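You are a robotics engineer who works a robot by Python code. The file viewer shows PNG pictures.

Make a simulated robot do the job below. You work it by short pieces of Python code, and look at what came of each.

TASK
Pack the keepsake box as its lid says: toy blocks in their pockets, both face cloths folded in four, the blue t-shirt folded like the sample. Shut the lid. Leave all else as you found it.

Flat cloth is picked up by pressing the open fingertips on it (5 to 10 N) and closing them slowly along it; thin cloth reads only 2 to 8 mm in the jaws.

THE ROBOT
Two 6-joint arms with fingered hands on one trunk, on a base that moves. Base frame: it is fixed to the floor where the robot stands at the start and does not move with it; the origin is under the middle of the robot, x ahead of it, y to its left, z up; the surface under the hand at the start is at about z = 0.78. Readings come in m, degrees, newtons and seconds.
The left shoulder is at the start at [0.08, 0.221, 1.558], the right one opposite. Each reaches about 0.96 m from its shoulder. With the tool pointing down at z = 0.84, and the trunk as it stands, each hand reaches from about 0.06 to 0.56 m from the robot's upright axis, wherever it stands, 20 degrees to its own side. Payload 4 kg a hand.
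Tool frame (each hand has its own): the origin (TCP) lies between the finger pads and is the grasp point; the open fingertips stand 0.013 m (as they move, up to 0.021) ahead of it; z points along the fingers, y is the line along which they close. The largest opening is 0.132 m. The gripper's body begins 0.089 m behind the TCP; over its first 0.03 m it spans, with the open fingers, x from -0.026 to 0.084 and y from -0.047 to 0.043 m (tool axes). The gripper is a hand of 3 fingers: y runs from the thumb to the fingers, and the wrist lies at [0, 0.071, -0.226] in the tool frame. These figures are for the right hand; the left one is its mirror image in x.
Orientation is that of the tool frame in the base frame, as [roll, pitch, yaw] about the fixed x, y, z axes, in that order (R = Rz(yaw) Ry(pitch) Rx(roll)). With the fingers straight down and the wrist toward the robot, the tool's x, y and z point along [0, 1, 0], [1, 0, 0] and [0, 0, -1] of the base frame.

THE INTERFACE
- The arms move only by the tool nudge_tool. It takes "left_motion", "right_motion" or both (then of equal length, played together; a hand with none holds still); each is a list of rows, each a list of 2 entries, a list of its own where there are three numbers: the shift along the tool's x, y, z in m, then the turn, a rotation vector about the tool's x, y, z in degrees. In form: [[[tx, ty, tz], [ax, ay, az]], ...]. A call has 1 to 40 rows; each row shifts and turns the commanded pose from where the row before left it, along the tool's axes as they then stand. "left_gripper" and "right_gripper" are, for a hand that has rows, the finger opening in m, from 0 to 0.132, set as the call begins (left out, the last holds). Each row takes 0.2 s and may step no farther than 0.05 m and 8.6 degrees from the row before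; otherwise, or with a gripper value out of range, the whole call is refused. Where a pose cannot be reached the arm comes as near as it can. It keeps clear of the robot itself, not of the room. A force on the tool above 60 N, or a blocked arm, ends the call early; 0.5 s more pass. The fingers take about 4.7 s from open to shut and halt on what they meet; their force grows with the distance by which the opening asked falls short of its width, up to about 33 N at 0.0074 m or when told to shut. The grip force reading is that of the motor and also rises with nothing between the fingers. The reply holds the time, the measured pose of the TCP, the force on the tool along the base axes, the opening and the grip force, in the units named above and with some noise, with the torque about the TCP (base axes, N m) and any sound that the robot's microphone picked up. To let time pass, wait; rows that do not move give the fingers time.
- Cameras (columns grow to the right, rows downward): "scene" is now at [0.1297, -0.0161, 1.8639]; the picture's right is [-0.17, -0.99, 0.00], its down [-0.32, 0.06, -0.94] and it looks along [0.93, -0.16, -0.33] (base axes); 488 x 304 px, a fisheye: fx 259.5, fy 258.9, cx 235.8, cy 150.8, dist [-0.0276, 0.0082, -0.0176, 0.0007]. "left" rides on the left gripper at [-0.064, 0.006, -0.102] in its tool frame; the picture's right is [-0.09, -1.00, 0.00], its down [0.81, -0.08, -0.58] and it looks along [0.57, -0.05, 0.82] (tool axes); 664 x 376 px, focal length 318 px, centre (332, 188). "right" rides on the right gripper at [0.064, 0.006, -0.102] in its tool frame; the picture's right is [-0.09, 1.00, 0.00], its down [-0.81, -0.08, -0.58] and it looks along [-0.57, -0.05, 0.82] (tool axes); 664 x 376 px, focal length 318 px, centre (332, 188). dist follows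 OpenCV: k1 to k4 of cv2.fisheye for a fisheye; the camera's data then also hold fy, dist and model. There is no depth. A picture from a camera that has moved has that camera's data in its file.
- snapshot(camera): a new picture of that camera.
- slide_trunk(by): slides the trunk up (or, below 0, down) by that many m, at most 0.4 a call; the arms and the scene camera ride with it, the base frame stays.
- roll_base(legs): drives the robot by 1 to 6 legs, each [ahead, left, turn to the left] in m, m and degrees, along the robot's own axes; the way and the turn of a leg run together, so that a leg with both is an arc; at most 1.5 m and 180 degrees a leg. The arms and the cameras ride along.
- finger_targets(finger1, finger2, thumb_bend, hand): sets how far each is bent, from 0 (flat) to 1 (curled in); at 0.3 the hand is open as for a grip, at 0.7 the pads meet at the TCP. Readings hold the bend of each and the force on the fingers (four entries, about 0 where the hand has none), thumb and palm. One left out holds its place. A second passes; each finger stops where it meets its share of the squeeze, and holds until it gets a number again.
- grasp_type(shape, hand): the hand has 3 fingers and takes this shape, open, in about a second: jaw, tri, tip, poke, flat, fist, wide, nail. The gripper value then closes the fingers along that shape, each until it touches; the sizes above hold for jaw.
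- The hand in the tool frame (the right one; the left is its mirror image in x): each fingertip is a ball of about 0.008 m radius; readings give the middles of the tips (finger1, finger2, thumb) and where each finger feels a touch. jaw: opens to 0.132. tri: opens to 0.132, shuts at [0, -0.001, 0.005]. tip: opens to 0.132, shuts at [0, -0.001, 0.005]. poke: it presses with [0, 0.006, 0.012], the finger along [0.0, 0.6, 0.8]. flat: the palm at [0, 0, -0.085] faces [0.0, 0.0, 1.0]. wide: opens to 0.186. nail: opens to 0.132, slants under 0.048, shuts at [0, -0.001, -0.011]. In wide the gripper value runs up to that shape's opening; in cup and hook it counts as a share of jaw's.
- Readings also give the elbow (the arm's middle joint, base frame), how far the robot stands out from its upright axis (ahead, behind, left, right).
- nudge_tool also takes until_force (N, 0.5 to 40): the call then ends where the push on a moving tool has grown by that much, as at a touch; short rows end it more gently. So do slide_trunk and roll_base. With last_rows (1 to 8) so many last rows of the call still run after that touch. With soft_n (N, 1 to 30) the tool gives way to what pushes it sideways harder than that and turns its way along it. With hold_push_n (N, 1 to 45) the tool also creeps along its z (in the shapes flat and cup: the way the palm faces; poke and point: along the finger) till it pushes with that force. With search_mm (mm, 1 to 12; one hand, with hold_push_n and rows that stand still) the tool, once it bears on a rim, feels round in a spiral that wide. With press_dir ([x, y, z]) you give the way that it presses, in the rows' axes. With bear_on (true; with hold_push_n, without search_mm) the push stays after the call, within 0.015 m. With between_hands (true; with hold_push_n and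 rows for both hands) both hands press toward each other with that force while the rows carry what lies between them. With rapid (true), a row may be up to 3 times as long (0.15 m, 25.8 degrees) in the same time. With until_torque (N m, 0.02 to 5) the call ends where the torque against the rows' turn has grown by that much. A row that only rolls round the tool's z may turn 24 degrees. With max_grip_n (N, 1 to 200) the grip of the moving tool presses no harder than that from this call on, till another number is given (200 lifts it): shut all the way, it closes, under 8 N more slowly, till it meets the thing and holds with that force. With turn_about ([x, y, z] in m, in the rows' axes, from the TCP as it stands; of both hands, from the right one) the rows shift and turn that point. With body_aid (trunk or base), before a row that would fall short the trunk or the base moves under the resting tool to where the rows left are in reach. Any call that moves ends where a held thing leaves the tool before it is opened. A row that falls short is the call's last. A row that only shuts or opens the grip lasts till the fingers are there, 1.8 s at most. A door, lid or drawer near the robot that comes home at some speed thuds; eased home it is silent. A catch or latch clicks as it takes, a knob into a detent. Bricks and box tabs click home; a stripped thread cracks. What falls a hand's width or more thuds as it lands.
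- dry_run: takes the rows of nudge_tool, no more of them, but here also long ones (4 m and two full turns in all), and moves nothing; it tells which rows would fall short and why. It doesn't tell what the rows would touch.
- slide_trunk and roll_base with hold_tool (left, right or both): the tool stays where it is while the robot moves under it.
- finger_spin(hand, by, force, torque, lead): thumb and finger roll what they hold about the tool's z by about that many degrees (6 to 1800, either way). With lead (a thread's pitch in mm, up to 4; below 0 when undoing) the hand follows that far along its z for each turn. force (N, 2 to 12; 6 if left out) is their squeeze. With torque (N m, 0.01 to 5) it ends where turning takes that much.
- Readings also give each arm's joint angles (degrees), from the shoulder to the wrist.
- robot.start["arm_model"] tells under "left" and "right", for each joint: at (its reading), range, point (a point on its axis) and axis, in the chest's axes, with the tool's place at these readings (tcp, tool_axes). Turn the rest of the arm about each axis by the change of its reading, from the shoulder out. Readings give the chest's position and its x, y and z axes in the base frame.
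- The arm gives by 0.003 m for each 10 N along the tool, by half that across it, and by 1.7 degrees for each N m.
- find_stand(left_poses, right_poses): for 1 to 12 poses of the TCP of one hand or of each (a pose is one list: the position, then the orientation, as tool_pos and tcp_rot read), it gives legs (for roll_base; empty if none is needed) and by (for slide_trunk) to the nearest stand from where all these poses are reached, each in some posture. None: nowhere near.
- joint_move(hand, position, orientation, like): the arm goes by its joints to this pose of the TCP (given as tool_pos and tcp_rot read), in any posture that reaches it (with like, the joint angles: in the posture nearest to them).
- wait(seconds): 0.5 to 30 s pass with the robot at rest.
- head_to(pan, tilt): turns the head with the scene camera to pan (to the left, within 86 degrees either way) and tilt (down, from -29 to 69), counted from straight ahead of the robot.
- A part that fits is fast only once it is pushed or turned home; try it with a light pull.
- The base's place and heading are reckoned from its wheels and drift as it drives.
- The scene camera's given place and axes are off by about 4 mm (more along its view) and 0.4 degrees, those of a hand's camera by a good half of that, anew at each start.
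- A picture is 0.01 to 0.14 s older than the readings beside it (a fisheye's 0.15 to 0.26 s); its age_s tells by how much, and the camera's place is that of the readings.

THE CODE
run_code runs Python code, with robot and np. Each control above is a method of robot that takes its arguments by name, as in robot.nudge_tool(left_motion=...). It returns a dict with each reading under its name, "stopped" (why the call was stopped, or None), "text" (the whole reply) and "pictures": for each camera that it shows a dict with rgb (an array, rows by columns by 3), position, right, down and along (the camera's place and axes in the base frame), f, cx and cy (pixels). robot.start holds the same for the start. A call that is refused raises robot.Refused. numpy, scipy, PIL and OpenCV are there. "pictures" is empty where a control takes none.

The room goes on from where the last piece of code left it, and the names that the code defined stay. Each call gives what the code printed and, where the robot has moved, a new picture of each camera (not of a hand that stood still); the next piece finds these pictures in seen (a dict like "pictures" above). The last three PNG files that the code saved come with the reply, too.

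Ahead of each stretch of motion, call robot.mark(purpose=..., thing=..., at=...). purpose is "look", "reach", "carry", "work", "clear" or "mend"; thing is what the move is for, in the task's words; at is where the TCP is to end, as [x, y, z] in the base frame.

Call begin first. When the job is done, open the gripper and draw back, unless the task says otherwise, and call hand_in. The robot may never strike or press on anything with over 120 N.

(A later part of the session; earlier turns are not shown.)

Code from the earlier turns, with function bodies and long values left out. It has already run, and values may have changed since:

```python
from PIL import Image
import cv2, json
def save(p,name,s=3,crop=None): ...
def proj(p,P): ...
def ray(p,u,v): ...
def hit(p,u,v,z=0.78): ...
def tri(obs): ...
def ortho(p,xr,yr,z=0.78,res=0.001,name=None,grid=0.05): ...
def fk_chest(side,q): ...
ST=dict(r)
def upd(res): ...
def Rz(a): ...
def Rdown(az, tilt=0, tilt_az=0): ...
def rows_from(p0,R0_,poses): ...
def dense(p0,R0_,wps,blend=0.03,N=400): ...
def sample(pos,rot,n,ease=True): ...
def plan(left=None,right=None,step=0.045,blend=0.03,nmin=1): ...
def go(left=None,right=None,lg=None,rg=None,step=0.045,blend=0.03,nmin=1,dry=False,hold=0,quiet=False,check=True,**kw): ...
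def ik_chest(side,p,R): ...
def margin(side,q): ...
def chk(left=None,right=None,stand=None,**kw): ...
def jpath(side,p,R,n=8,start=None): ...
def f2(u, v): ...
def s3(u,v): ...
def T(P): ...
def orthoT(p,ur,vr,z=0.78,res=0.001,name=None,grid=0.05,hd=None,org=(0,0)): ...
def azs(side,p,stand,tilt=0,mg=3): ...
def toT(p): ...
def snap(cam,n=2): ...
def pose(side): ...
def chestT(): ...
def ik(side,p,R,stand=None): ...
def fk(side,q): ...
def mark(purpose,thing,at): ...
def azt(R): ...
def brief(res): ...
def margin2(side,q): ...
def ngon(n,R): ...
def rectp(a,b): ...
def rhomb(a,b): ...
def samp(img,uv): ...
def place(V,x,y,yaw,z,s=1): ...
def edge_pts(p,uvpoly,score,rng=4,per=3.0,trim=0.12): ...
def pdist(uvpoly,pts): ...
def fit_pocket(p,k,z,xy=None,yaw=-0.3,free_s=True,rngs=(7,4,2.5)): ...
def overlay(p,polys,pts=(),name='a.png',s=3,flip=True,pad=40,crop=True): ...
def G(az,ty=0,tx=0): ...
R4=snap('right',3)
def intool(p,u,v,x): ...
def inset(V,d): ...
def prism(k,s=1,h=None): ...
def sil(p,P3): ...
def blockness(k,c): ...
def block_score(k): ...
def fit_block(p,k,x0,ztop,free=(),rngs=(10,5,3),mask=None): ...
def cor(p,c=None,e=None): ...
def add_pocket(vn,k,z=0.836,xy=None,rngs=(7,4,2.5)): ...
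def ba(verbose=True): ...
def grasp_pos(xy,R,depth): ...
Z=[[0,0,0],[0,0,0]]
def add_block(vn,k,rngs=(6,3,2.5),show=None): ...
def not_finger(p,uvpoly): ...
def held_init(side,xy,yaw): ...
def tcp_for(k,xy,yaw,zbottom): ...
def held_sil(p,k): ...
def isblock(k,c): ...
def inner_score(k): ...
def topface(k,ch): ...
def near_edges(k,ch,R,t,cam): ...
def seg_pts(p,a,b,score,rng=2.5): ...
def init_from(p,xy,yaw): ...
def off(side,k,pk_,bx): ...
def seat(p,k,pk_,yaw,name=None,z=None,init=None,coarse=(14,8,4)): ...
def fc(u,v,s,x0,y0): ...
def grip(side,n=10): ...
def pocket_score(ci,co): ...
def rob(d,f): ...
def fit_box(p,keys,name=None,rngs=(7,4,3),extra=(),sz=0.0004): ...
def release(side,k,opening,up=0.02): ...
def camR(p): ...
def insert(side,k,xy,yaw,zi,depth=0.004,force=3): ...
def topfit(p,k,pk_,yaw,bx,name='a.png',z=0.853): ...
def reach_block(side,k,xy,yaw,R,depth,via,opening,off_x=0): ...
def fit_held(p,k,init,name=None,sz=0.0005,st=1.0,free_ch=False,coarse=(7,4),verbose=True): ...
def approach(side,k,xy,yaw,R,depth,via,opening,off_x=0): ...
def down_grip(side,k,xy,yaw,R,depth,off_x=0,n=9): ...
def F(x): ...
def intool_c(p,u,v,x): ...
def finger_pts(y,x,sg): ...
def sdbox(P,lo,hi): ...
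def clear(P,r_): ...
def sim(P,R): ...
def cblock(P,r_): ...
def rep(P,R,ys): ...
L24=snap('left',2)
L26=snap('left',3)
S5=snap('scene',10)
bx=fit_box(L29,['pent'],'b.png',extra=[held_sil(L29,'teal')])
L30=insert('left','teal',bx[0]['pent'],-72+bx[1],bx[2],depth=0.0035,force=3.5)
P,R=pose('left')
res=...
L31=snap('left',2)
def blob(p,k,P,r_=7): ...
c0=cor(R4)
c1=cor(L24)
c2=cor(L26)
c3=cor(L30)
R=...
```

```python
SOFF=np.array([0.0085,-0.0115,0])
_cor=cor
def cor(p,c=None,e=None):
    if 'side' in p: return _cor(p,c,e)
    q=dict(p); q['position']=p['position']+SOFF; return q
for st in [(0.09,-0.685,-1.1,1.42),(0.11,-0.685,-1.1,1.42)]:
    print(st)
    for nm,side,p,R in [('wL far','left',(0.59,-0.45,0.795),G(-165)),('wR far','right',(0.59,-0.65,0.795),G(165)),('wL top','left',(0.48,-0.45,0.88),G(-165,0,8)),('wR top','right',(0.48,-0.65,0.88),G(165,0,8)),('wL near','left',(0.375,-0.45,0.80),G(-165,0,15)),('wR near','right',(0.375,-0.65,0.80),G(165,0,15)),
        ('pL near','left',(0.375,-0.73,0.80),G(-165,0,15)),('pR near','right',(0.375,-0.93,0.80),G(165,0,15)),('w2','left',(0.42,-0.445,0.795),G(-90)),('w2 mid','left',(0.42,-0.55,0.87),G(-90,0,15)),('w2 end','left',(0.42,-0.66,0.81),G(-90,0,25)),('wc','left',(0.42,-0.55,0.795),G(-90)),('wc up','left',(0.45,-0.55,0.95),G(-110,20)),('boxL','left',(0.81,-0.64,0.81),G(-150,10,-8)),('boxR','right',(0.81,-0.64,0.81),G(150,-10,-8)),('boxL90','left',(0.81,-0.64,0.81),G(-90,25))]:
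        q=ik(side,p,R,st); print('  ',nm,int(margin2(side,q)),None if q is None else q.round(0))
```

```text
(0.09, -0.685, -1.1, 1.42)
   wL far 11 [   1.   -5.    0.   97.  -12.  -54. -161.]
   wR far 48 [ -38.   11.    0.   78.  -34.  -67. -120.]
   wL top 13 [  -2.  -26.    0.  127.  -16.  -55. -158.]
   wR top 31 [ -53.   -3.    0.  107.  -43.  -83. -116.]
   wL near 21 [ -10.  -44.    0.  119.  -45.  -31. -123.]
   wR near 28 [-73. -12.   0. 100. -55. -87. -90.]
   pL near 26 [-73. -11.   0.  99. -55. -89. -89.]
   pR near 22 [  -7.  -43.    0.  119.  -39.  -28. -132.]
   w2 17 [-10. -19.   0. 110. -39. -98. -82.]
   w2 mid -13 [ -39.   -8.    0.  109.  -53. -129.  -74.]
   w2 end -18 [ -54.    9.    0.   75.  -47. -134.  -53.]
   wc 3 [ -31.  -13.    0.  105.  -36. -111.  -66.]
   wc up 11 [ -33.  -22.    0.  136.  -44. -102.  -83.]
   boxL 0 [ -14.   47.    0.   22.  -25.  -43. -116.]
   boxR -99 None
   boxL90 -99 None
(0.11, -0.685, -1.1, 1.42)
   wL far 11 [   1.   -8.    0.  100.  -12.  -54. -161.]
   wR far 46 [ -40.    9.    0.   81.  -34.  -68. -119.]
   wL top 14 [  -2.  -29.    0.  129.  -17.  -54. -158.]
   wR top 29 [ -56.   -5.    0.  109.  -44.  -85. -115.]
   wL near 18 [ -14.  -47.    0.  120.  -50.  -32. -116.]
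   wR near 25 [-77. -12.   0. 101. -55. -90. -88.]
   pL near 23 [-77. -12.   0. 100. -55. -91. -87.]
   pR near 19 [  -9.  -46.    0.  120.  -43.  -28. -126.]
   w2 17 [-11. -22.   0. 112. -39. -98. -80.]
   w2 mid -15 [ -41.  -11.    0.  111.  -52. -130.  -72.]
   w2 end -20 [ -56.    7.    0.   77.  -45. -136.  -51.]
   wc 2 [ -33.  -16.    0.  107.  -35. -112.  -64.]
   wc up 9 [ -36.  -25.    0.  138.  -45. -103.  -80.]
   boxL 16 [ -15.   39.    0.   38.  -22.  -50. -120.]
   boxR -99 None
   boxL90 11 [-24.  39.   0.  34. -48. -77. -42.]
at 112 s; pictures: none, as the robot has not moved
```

```python
for st in [(0.13,-0.685,-1.1,1.54),(0.15,-0.685,-1.1,1.56)]:
    print(st)
    for nm,side,p,R in [('wL far','left',(0.59,-0.45,0.79),G(-165)),('wR far','right',(0.59,-0.65,0.79),G(165)),('wL top','left',(0.48,-0.45,0.88),G(-165,0,8)),('wR top','right',(0.48,-0.65,0.88),G(165,0,8)),('wL near','left',(0.375,-0.45,0.80),G(-165,0,15)),('wR near','right',(0.375,-0.65,0.80),G(165,0,15)),('wL near0','left',(0.375,-0.45,0.80),G(-165,0,0)),
        ('pL near','left',(0.375,-0.73,0.80),G(-165,0,15)),('pR near','right',(0.375,-0.93,0.80),G(165,0,15)),('w2','left',(0.42,-0.445,0.795),G(-90)),('w2 mid','left',(0.42,-0.55,0.87),G(-90,0,5)),('w2 end','left',(0.42,-0.66,0.81),G(-90,0,10)),('p2 mid','right',(0.42,-0.83,0.87),G(90,0,5)),('p2 end','right',(0.42,-0.72,0.81),G(90,0,10)),('wc','left',(0.42,-0.55,0.795),G(-90))]:
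        q=ik(side,p,R,st); print('  ',nm,int(margin2(side,q)),None if q is None else q.round(0))
```

```text
(0.13, -0.685, -1.1, 1.54)
   wL far 19 [   1.   -6.    0.   76.  -18.  -33. -152.]
   wR far 31 [ -42.   13.    0.   54.  -43.  -51. -101.]
   wL top 25 [  -2.  -30.    0.  109.  -24.  -35. -147.]
   wR top 41 [-58.  -6.   0.  90. -47. -73. -98.]
   wL near 26 [-20. -40.   0.  95. -80. -29. -79.]
   wR near 26 [-81.  -7.   0.  75. -56. -81. -69.]
   wL near0 27 [  -0.  -36.    0.   99.  -24.  -26. -145.]
   pL near 26 [-80.  -6.   0.  74. -55. -82. -68.]
   pR near 26 [-12. -39.   0.  94. -81. -21. -84.]
   w2 32 [-12. -20.   0.  89. -39. -83. -67.]
   w2 mid 3 [ -38.  -15.    0.   98.  -36. -111.  -55.]
   w2 end 2 [ -54.    3.    0.   68.  -28. -112.  -36.]
   p2 mid 5 [ -38.  -15.    0.   98.  -37. -110.  -57.]
   p2 end 3 [ -54.    3.    0.   68.  -29. -112.  -37.]
   wc 18 [-35. -14.   0.  85. -31. -96. -50.]
(0.15, -0.685, -1.1, 1.56)
   wL far 21 [   1.   -7.    0.   74.  -20.  -30. -150.]
   wR far 28 [-44.  13.   0.  51. -46. -49. -96.]
   wL top 29 [  -3.  -32.    0.  106.  -28.  -31. -143.]
   wR top 41 [-61.  -7.   0.  88. -48. -73. -93.]
   wL near 26 [-34. -40.   0.  90. -80. -40. -68.]
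   wR near 22 [-85.  -6.   0.  70. -55. -82. -64.]
   wL near0 29 [  -1.  -37.    0.   95.  -29.  -22. -139.]
   pL near 22 [-84.  -5.   0.  69. -54. -83. -63.]
   pR near 26 [-18. -39.   0.  90. -89. -26. -71.]
   w2 34 [-14. -21.   0.  86. -39. -80. -63.]
   w2 mid 5 [ -41.  -17.    0.   96.  -34. -110.  -50.]
   w2 end 4 [ -57.    3.    0.   64.  -26. -110.  -32.]
   p2 mid 6 [ -41.  -16.    0.   95.  -35. -108.  -53.]
   p2 end 5 [ -57.    3.    0.   64.  -27. -109.  -33.]
   wc 20 [-38. -14.   0.  81. -30. -94. -46.]
at 112 s; pictures: none, as the robot has not moved
```

```python
mark("reach","pink face cloth",[0.59,-0.73,0.82])
res=upd(robot.roll_base(legs=[[-0.031,-0.234,0.9]],hold_tool='both')); brief(res); print(ST['robot x, y, heading'])
res=upd(robot.slide_trunk(by=0.12,hold_tool='both')); brief(res)
S6=snap('scene',6); L32=snap('left',2); R15=snap('right',2)
ortho(cor(S6),(0.28,0.95),(-1.05,-0.33),0.784,res=0.0007,name='a.png',grid=0.05);
print('pink FR',hit(cor(R15),281,111,0.784).round(4))
```

```text
t=117.5 stopped=None chest [ 0.137 -0.684  1.42 ]
 L pos [ 0.6951 -0.6882  0.885 ] az,tilt (-144.1, 7.5) F [ 0.9  0.3 -0.4] open 0.0338 grip 0.0 q [-30.7, 14.9, 0.0, 88.8, -32.9, -81.3, -112.2]
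 R pos [ 0.5217 -0.9177  0.9309] az,tilt (99.8, 15.0) F [-1.2 -0.5 -1.1] open 0.0350 grip 0.1 q [-11.2, -19.8, 0.0, 132.2, -41.0, -96.4, -93.7]
[0.3449, -0.6074, 19.0]
t=119.8 stopped=None chest [ 0.137 -0.684  1.538]
 L pos [ 0.6948 -0.6886  0.8844] az,tilt (-144.1, 7.5) F [-0.3 -0.4  0.2] open 0.0338 grip 0.1 q [-30.8, 15.9, 0.0, 67.4, -36.5, -64.6, -100.1]
 R pos [ 0.5218 -0.918   0.9305] az,tilt (99.8, 15.0) F [-0.3  0.2  0.3] open 0.0350 grip 0.1 q [-11.1, -21.7, 0.0, 113.5, -41.3, -80.8, -80.3]
pink FR [ 0.6025 -0.9524  0.784 ]
at 120 s; pictures: scene, right, left, a.png
```

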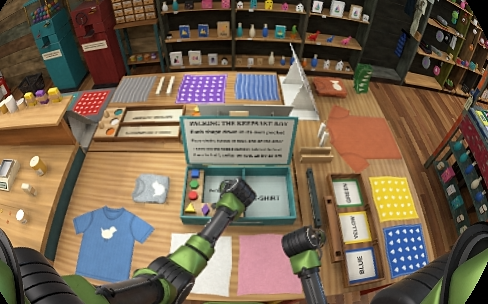

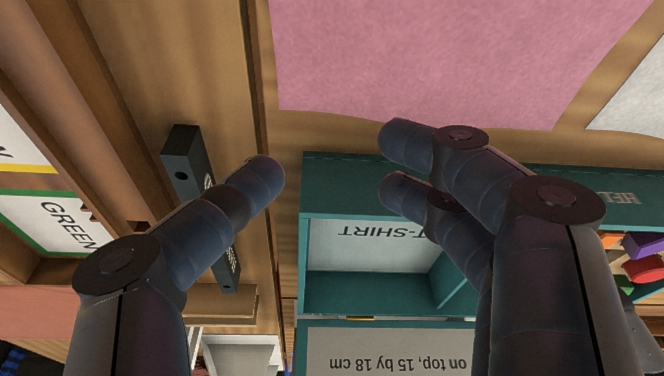

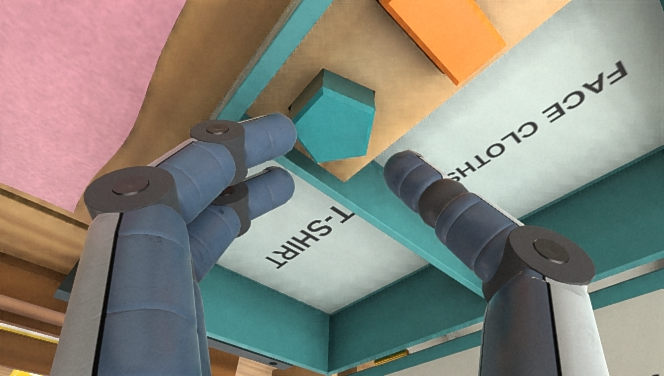

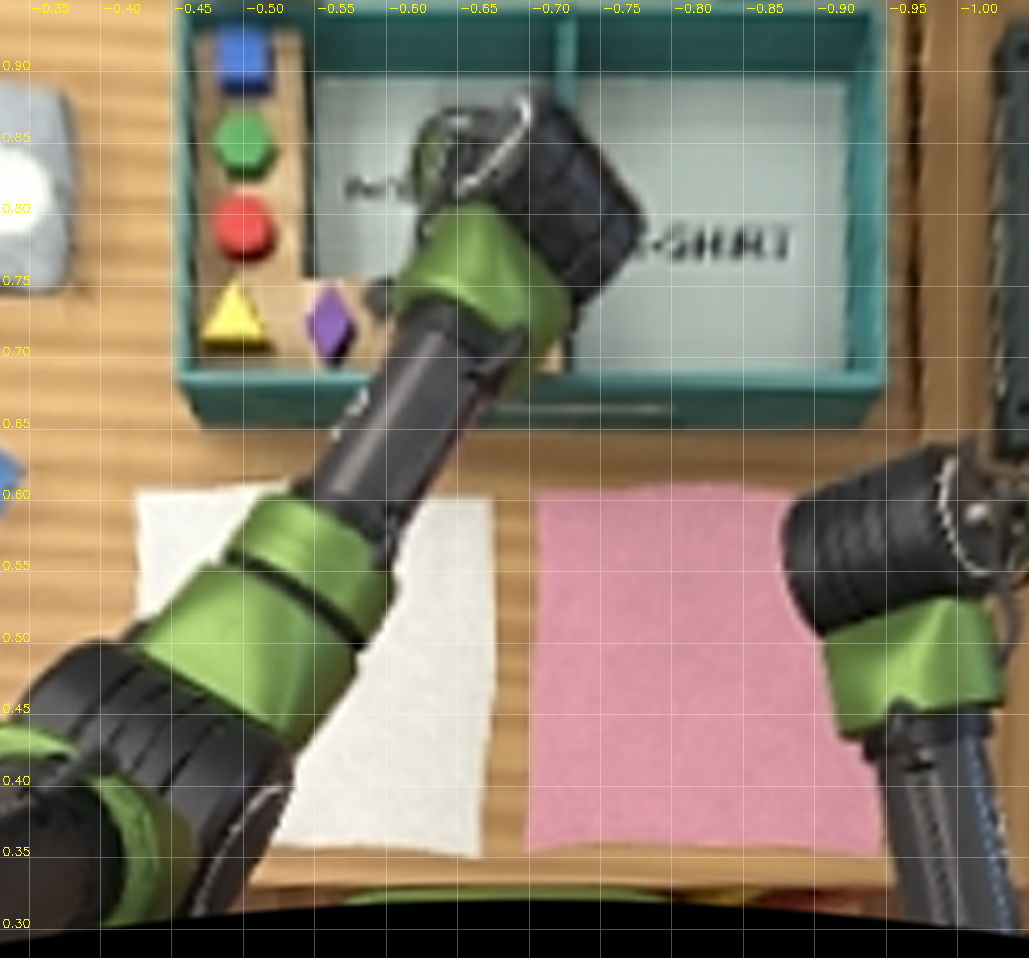

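```python
RL=G(-157,0,-1); RR=G(157,0,-1)
pL=np.array([0.579,-0.729,0.797]); pR=np.array([0.575,-0.9295,0.797])
P,R=pose('left')
Lw=[(P+[-0.05,-0.01,0.008],G(-150,4)),(pL+[0,0,0.085],RL),(pL+[0,0,0.03],RL)]
Rw=[(pR+[-0.01,0,0.085],G(150,-3)),(pR+[0,0,0.03],RR)]
chk(Lw,Rw,blend=0.015)
mark("reach","pink face cloth, far corners",pL)
go(Lw,Rw,lg=0.032,rg=0.032,blend=0.015,hold=1)
L33=snap('left',2);R16=snap('right',2)
def tipsT(side):
    P,R=pose(side); return P+R.apply(ST[side+'_fingertips'])
def showtips(p,side,name,z,ur,vr,res=0.0002):
    im=ortho(cor(p),ur,vr,z,res,name,0.01); im=np.array(Image.open(name))
    for t in tipsT(side): cv2.circle(im,(int((vr[1]-t[1])/res),int((ur[1]-t[0])/res)),int(0.008/res),(0,255,255),1)
    Image.fromarray(im).save(name)
showtips(L33,'left','a.png',0.784,(0.52,0.64),(-0.79,-0.67)); showtips(R16,'right','b.png',0.784,(0.52,0.64),(-0.99,-0.87))
```

```text
left margins [49, 47, 46, 45, 43, 43, 46, 49, 50] end [-44.  10.   0.  66. -40. -64. -99.]
right margins [34, 36, 38, 40, 42, 41, 31, 27, 26] end [   0.  -10.    0.   88.  -21.  -43. -146.]
t=122.5 stopped=None chest [ 0.137 -0.684  1.538]
 L pos [ 0.5789 -0.7289  0.8274] az,tilt (-157.2, 0.9) F [ 0.4 -0.1  0.5] open 0.0321 grip 0.1 q [-44.3, 9.3, 0.0, 66.7, -40.0, -64.8, -99.0]
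 R pos [ 0.5747 -0.9291  0.827 ] az,tilt (157.0, 1.2) F [ 0.3 -1.1  0.4] open 0.0312 grip 0.0 q [0.0, -10.3, 0.0, 88.4, -21.0, -43.5, -146.1]
at 122 s; pictures: scene, right, left, a.png, b.png
```

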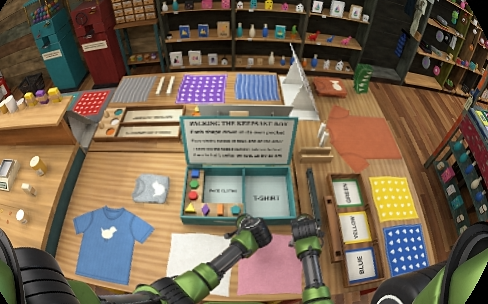

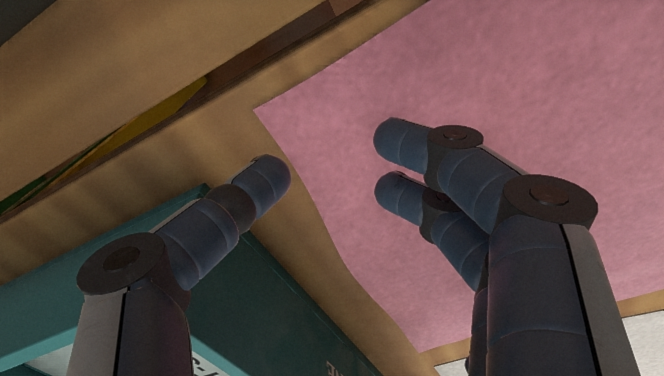

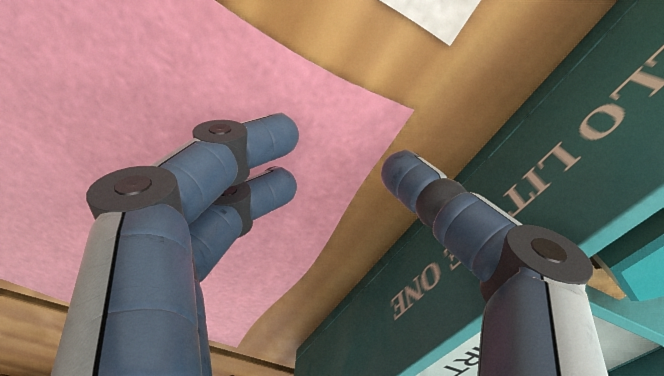

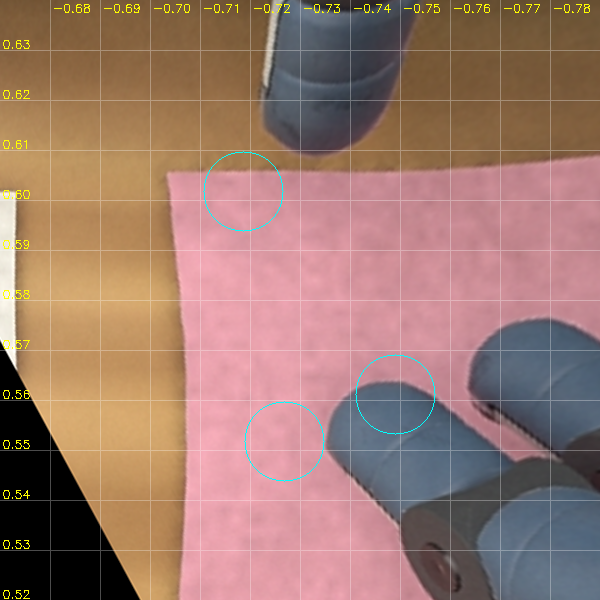

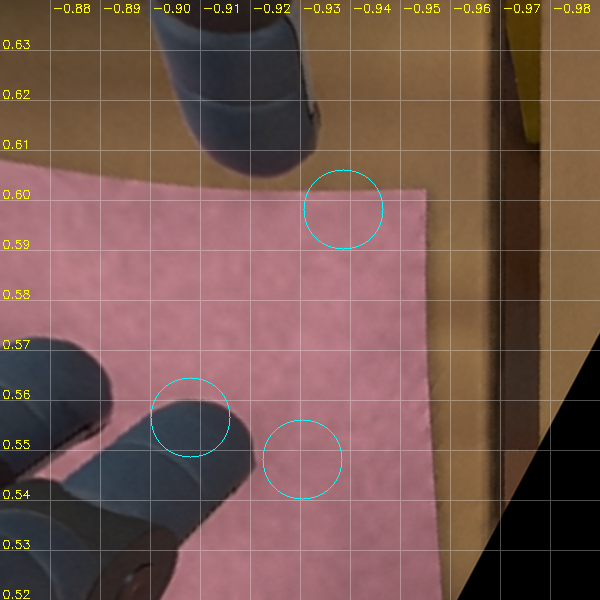

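```python
mark("work","pinch the pink face cloth",pL)
go([(pL+[-0.001,0.002,0.004],RL)],[(pR+[-0.001,-0.003,0.004],RR)],step=0.015,check=False,quiet=True)
res=upd(robot.nudge_tool(left_motion=[Z]*4,right_motion=[Z]*4,hold_push_n=7)); brief(res)
print(ST['left_finger forces'],ST['right_finger forces'],ST['left_fingertips'],ST['right_fingertips'])
res=upd(robot.nudge_tool(left_motion=[Z]*8,right_motion=[Z]*8,hold_push_n=7,left_gripper=0,right_gripper=0,max_grip_n=25)); brief(res)
print(ST['left_finger forces'],ST['right_finger forces'],ST['left_fingertips'],ST['right_fingertips'])
L34=snap('left',1);R17=snap('right',1)
save(L34['rgb'][::-1,::-1],'a.png',3,(150,80,520,340));save(R17['rgb'][::-1,::-1],'b.png',3,(150,80,520,340))
```

```text
t=124.7 stopped=None chest [ 0.135 -0.683  1.539]
 L pos [ 0.5785 -0.7269  0.7952] az,tilt (-156.6, 0.8) F [-0.9  3.  10.1] open 0.0329 grip 0.1 q [-44.1, 11.7, 0.0, 57.4, -42.6, -59.5, -93.2]
 R pos [ 0.5743 -0.9323  0.795 ] az,tilt (157.0, 0.5) F [-1.2 -2.4  9.5] open 0.0321 grip 0.1 q [0.6, -8.6, 0.0, 80.7, -23.6, -37.2, -143.0]
[0.0, 0.1, 0.0, 0.1, 0.0, 0.0] [0.0, 0.0, 0.0, 0.0, 0.0, 0.0] [[-0.0123, 0.0242, 0.0048], [0.0117, 0.0243, 0.0042], [-0.0005, -0.025, 0.0036]] [[0.0122, 0.0234, 0.0042], [-0.0122, 0.0248, 0.0051], [0.0002, -0.0244, 0.0042]]
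t=128.5 stopped=None chest [ 0.136 -0.683  1.538]
 L pos [ 0.5785 -0.7283  0.7954] az,tilt (-156.7, 1.3) F [ 0.3 -2.5  7.2] open 0.0000 grip 24.8 q [-44.0, 11.5, 0.0, 57.8, -42.0, -59.4, -93.6]
 R pos [ 0.5748 -0.9316  0.7955] az,tilt (157.1, 0.7) F [-0.5  1.   8.6] open 0.0000 grip 25.1 q [0.5, -8.6, 0.0, 81.0, -23.3, -37.6, -143.2]
[0.0, 0.0, 0.0, 0.0, 0.1, 0.0] [0.0, 0.1, 0.1, 0.1, 0.0, 0.1] [[-0.012, 0.0017, 0.0043], [0.0118, 0.0049, 0.0063], [0.0, -0.0061, 0.0039]] [[0.012, 0.0039, 0.0047], [-0.0123, 0.0055, 0.0058], [0.0004, -0.0071, 0.0037]]
at 128 s; pictures: scene, right, left, a.png, b.png
```

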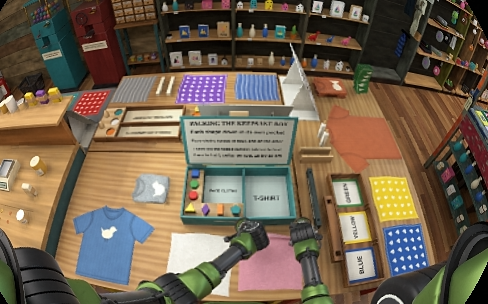

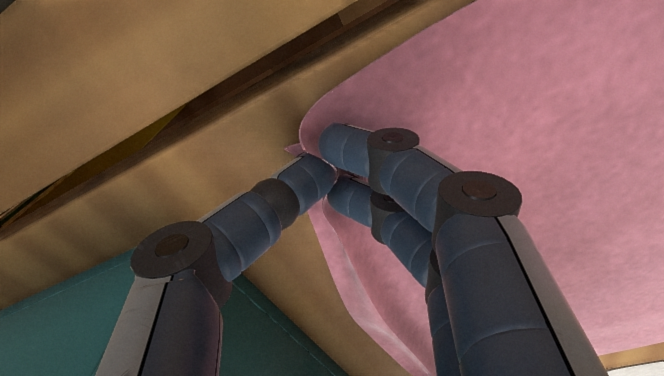

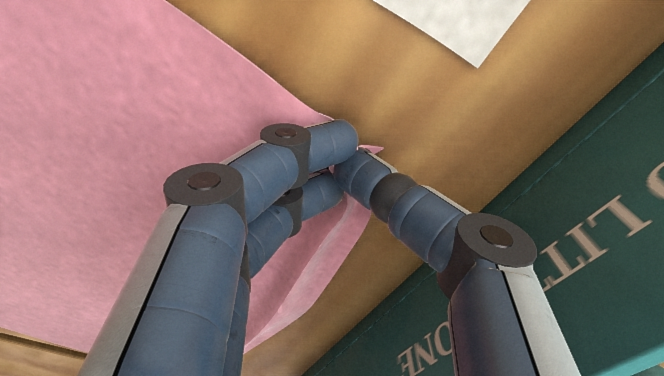

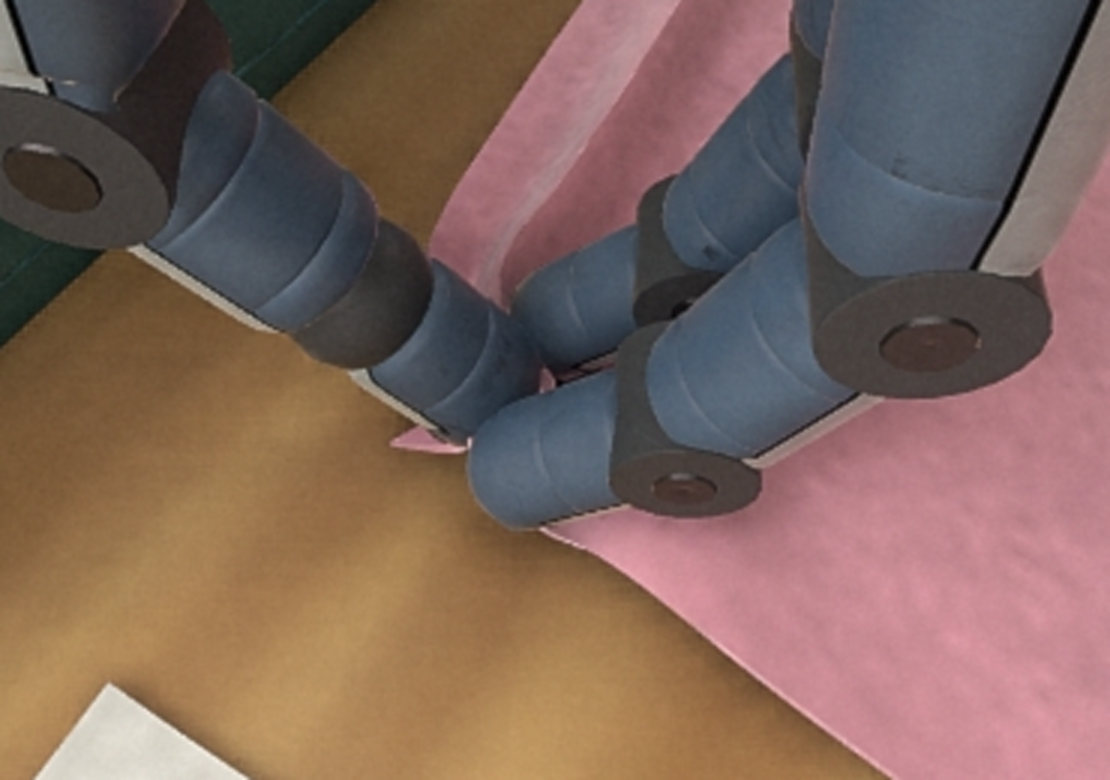

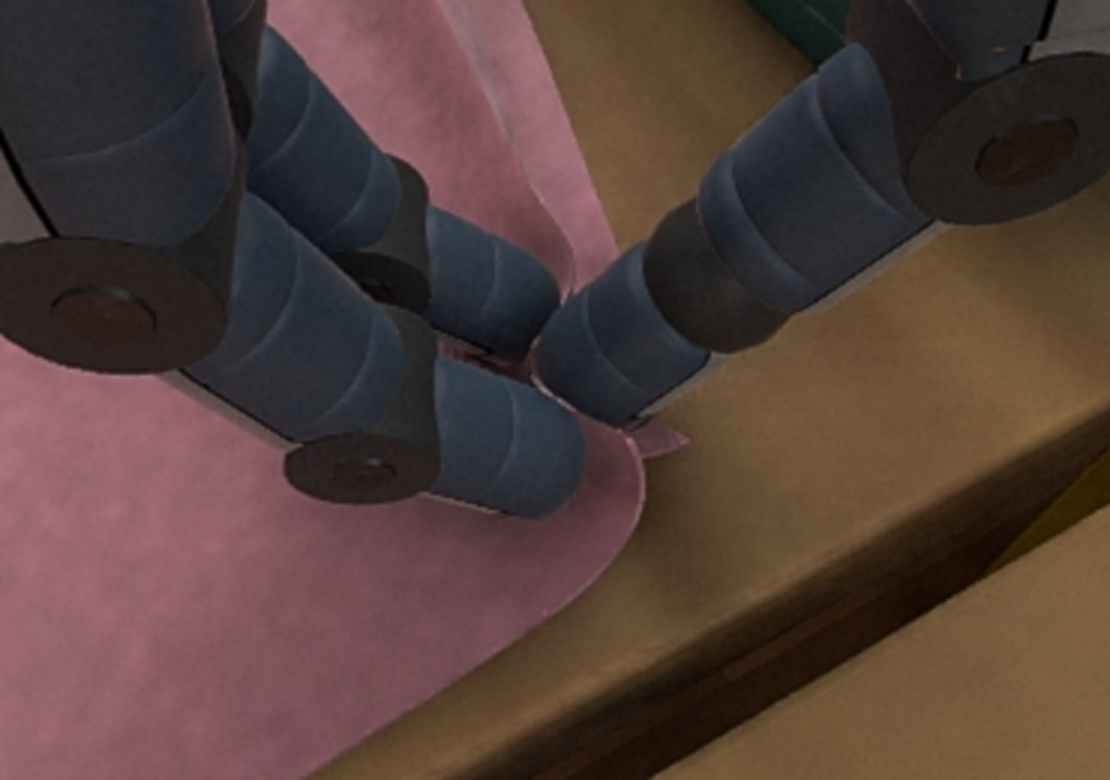

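```python
PL,_=pose('left');PR,_=pose('right')
mark("work","fold the pink face cloth in half",[0.40,-0.727,0.81])
arc=[(-0.003,0.018),(-0.018,0.048),(-0.05,0.072)]
go([(PL+[a,0.002,b],RL) for a,b in arc],[(PR+[a,-0.002,b],RR) for a,b in arc],step=0.02,blend=0.01)
L35=snap('left',1);R18=snap('right',1);S7=snap('scene',4)
save(L35['rgb'][::-1,::-1],'a.png',2);save(R18['rgb'][::-1,::-1],'b.png',2)
ortho(cor(S7),(0.30,0.70),(-1.02,-0.60),0.784,res=0.0006,name='c.png',grid=0.02);
```

```text
t=130.3 stopped=None chest [ 0.137 -0.684  1.538]
 L pos [ 0.5283 -0.7262  0.8653] az,tilt (-157.4, 1.0) F [ 0.5 -3.8 -0.4] open 0.0000 grip 25.4 q [-49.2, 1.3, 0.0, 83.0, -38.4, -74.1, -100.8]
 R pos [ 0.5246 -0.9335  0.864 ] az,tilt (157.1, 0.9) F [ 0.9  3.7 -0.4] open 0.0000 grip 24.7 q [1.1, -19.4, 0.0, 102.2, -18.6, -47.2, -149.6]
at 130 s; pictures: scene, right, left, a.png, b.png, c.png
```

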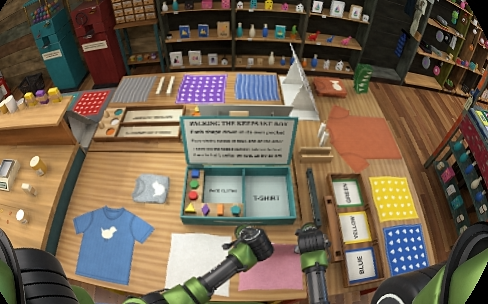

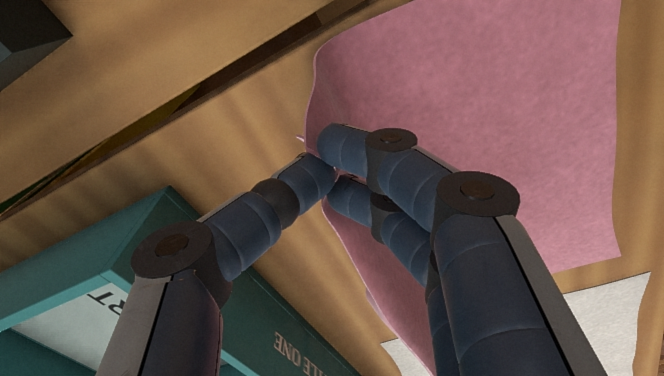

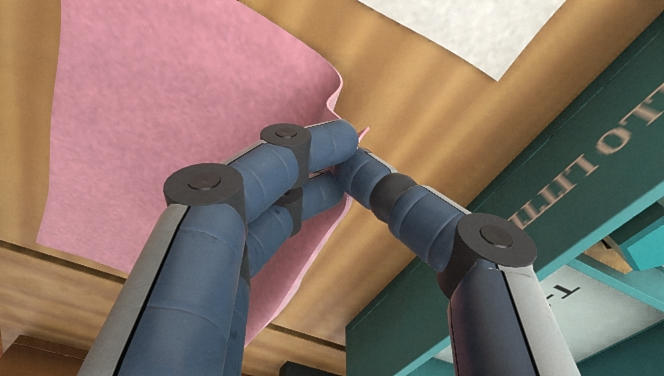

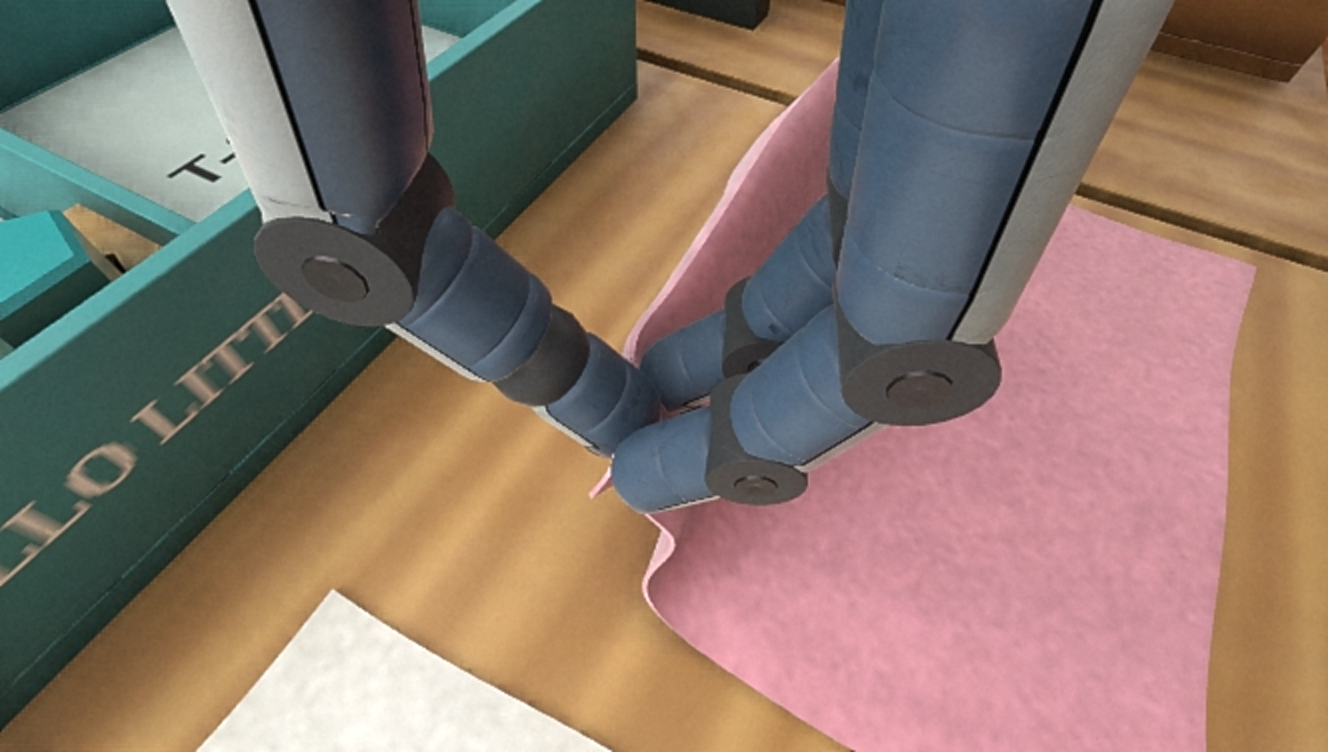

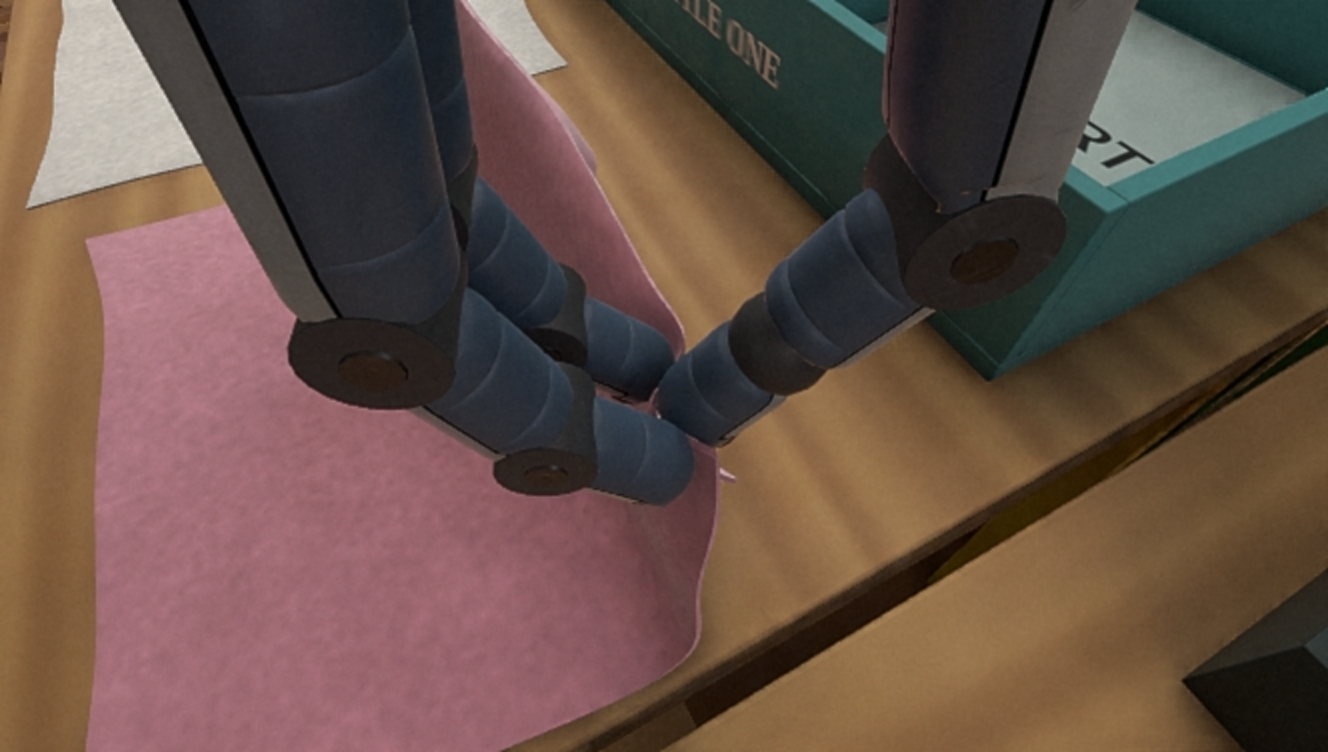

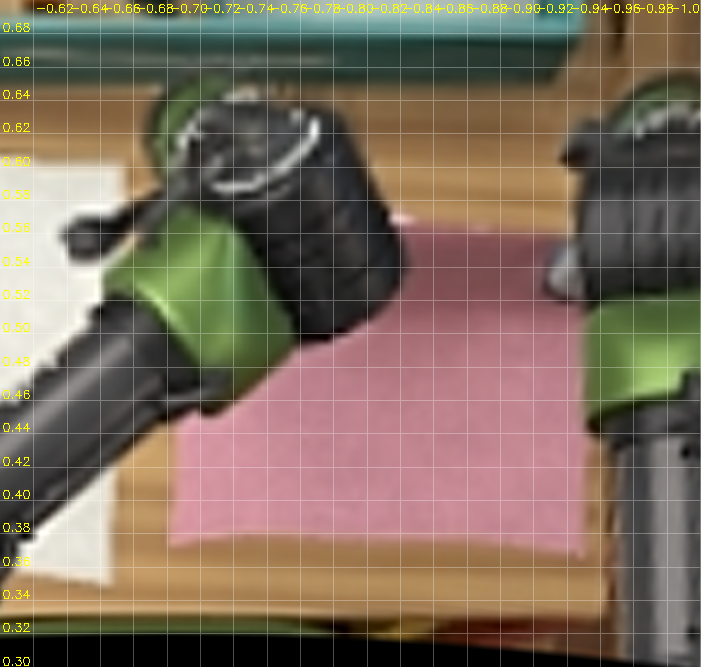

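```python
Lw=[([0.49,-0.7275,0.868],G(-157,0,4)),([0.448,-0.7275,0.85],G(-157,0,10)),([0.42,-0.727,0.822],G(-157,0,15)),([0.411,-0.727,0.806],G(-157,0,15))]
Rw=[([0.486,-0.931,0.868],G(157,0,4)),([0.443,-0.930,0.85],G(157,0,10)),([0.415,-0.929,0.822],G(157,0,15)),([0.406,-0.929,0.806],G(157,0,15))]
go(Lw,Rw,step=0.022,blend=0.012)
L36=snap('left',1);R19=snap('right',1)
save(L36['rgb'][::-1,::-1],'a.png',2);save(R19['rgb'][::-1,::-1],'b.png',2)
```

```text
t=132.5 stopped=None chest [ 0.135 -0.684  1.538]
 L pos [ 0.4106 -0.7266  0.806 ] az,tilt (-157.0, 14.9) F [-0.3 -1.6 -0.7] open 0.0000 grip 25.2 q [-75.9, -3.0, 0.0, 72.3, -54.2, -85.3, -68.4]
 R pos [ 0.4049 -0.9289  0.8073] az,tilt (156.8, 14.6) F [-0.3  0.7  0.1] open 0.0000 grip 24.8 q [-18.5, -37.0, 0.0, 96.2, -71.2, -35.2, -85.4]
at 133 s; pictures: scene, right, left, a.png, b.png
```

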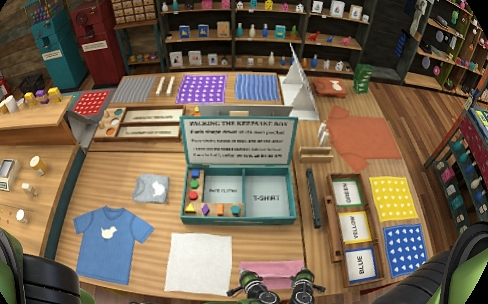

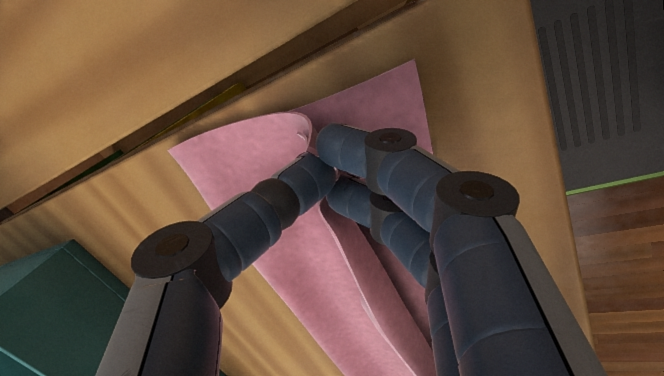

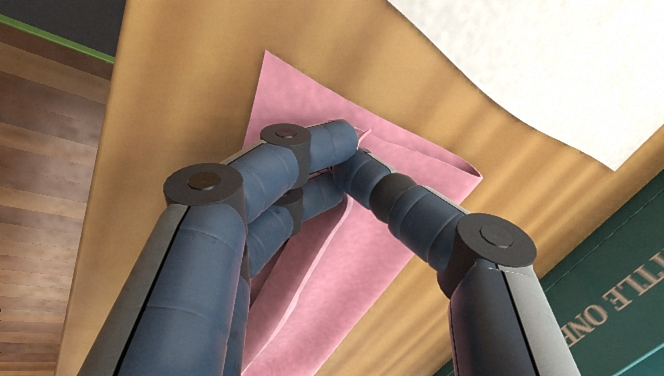

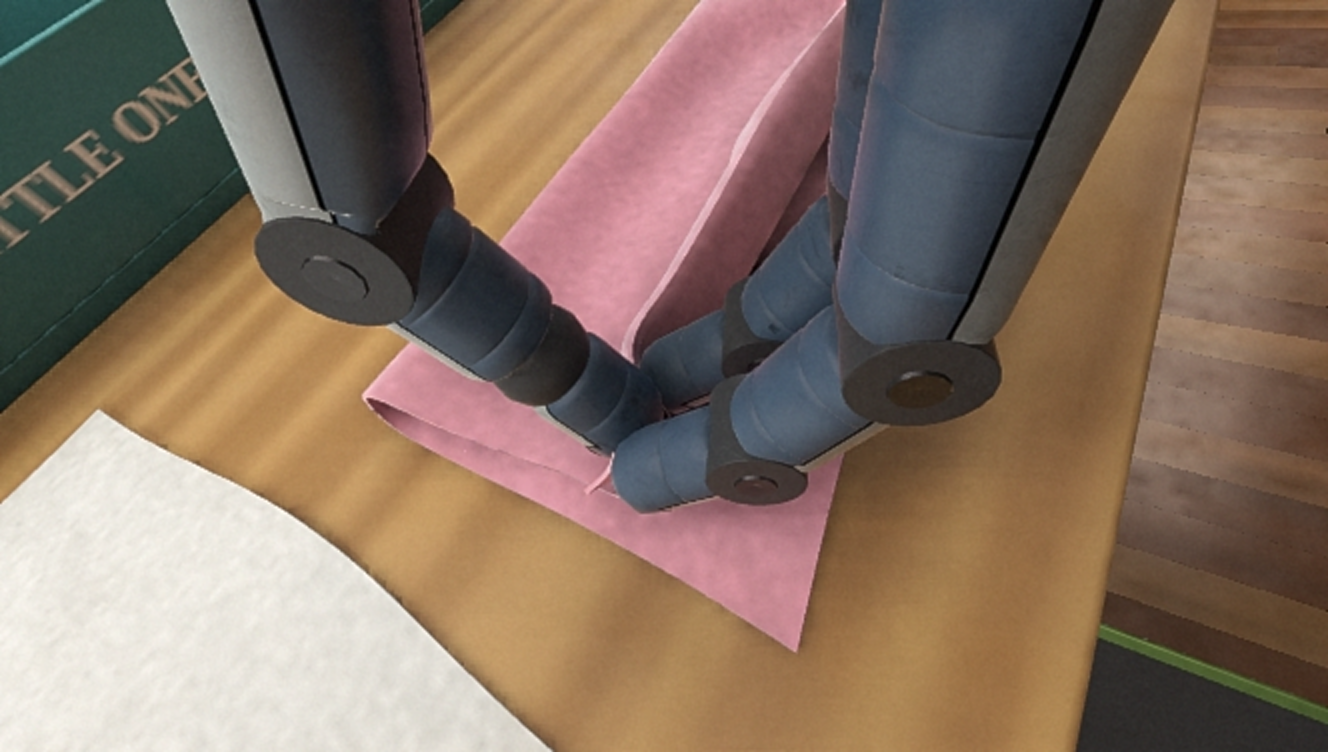

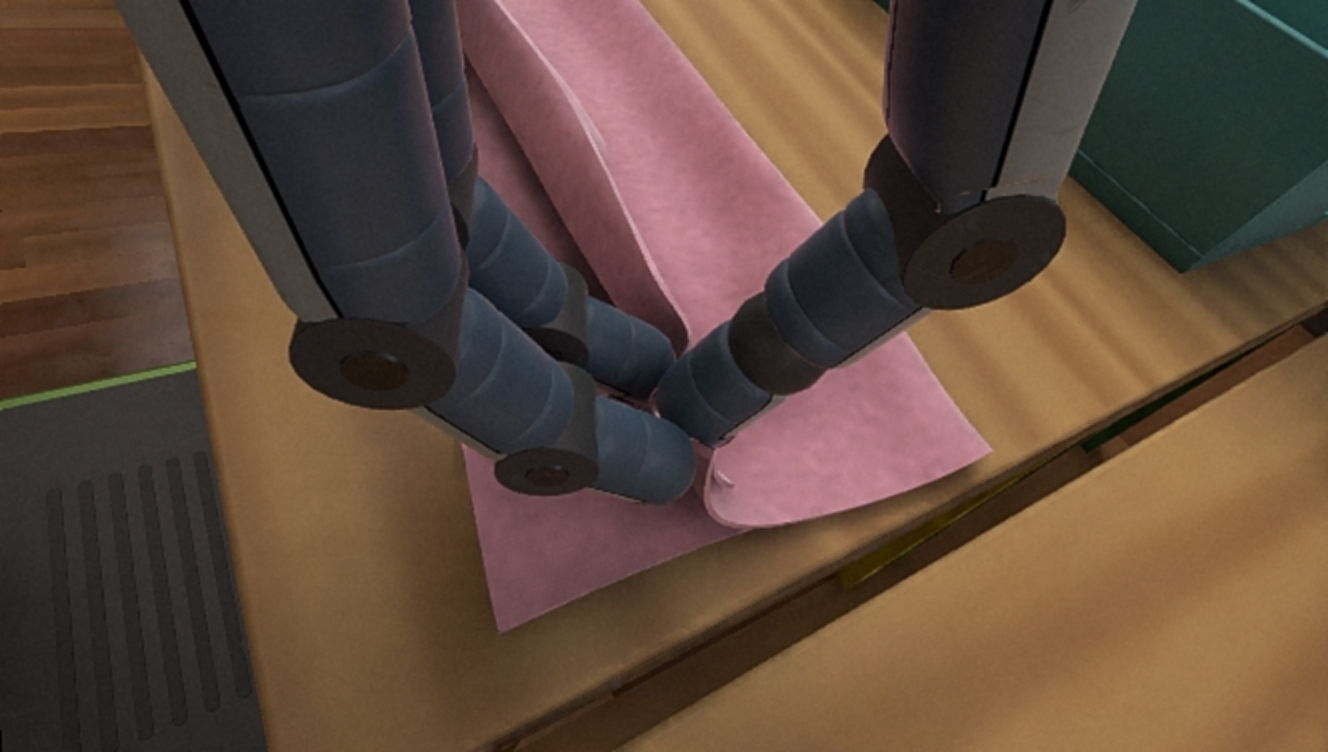

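```python
for p,pts in((L36,[(797,652,0.784),(365,398,0.789)]),(R19,[(499,632,0.784),(991,450,0.788)])):
    print([hit(cor(p),*f2(u,v),z).round(4) for u,v,z in pts])
```

```text
[array([ 0.3714, -0.7   ,  0.784 ]), array([ 0.4952, -0.7097,  0.789 ])]
[array([ 0.3665, -0.9514,  0.784 ]), array([ 0.4901, -0.9614,  0.788 ])]
at 133 s; pictures: none, as the robot has not moved
```

```python
def both(offs,**kw):
    m={}
    for side in('left','right'):
        P,R=pose(side); m[side+'_motion']=rows_from(P,R,[(P+o,R) for o in offs])
    res=upd(robot.nudge_tool(**m,**kw)); brief(res); return res
mark("clear","pink face cloth",pose('left')[0]+[0,0,0.05])
both([[-0.002,0,0.001],[-0.003,0,0.002],[-0.004,0,0.003],[-0.004,0,0.004],[-0.005,0,0.008],[-0.006,0,0.018],[-0.004,0,0.035],[0,0,0.05]],left_gripper=0.032,right_gripper=0.032)
L37=snap('left',1);R20=snap('right',1)
save(L37['rgb'][::-1,::-1],'a.png',2);save(R20['rgb'][::-1,::-1],'b.png',2)
```

```text
t=135.7 stopped=None chest [ 0.135 -0.684  1.538]
 L pos [ 0.4104 -0.7272  0.8559] az,tilt (-156.9, 14.9) F [ 0.2 -0.2 -1.2] open 0.0333 grip 0.2 q [-75.9, -6.0, 0.0, 84.5, -53.8, -90.7, -75.8]
 R pos [ 0.4055 -0.9299  0.857 ] az,tilt (156.7, 14.6) F [-0.9 -0.9 -0.6] open 0.0327 grip 0.1 q [-17.8, -41.2, 0.0, 107.3, -62.4, -37.5, -96.6]
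at 136 s; pictures: scene, right, left, a.png, b.png
```

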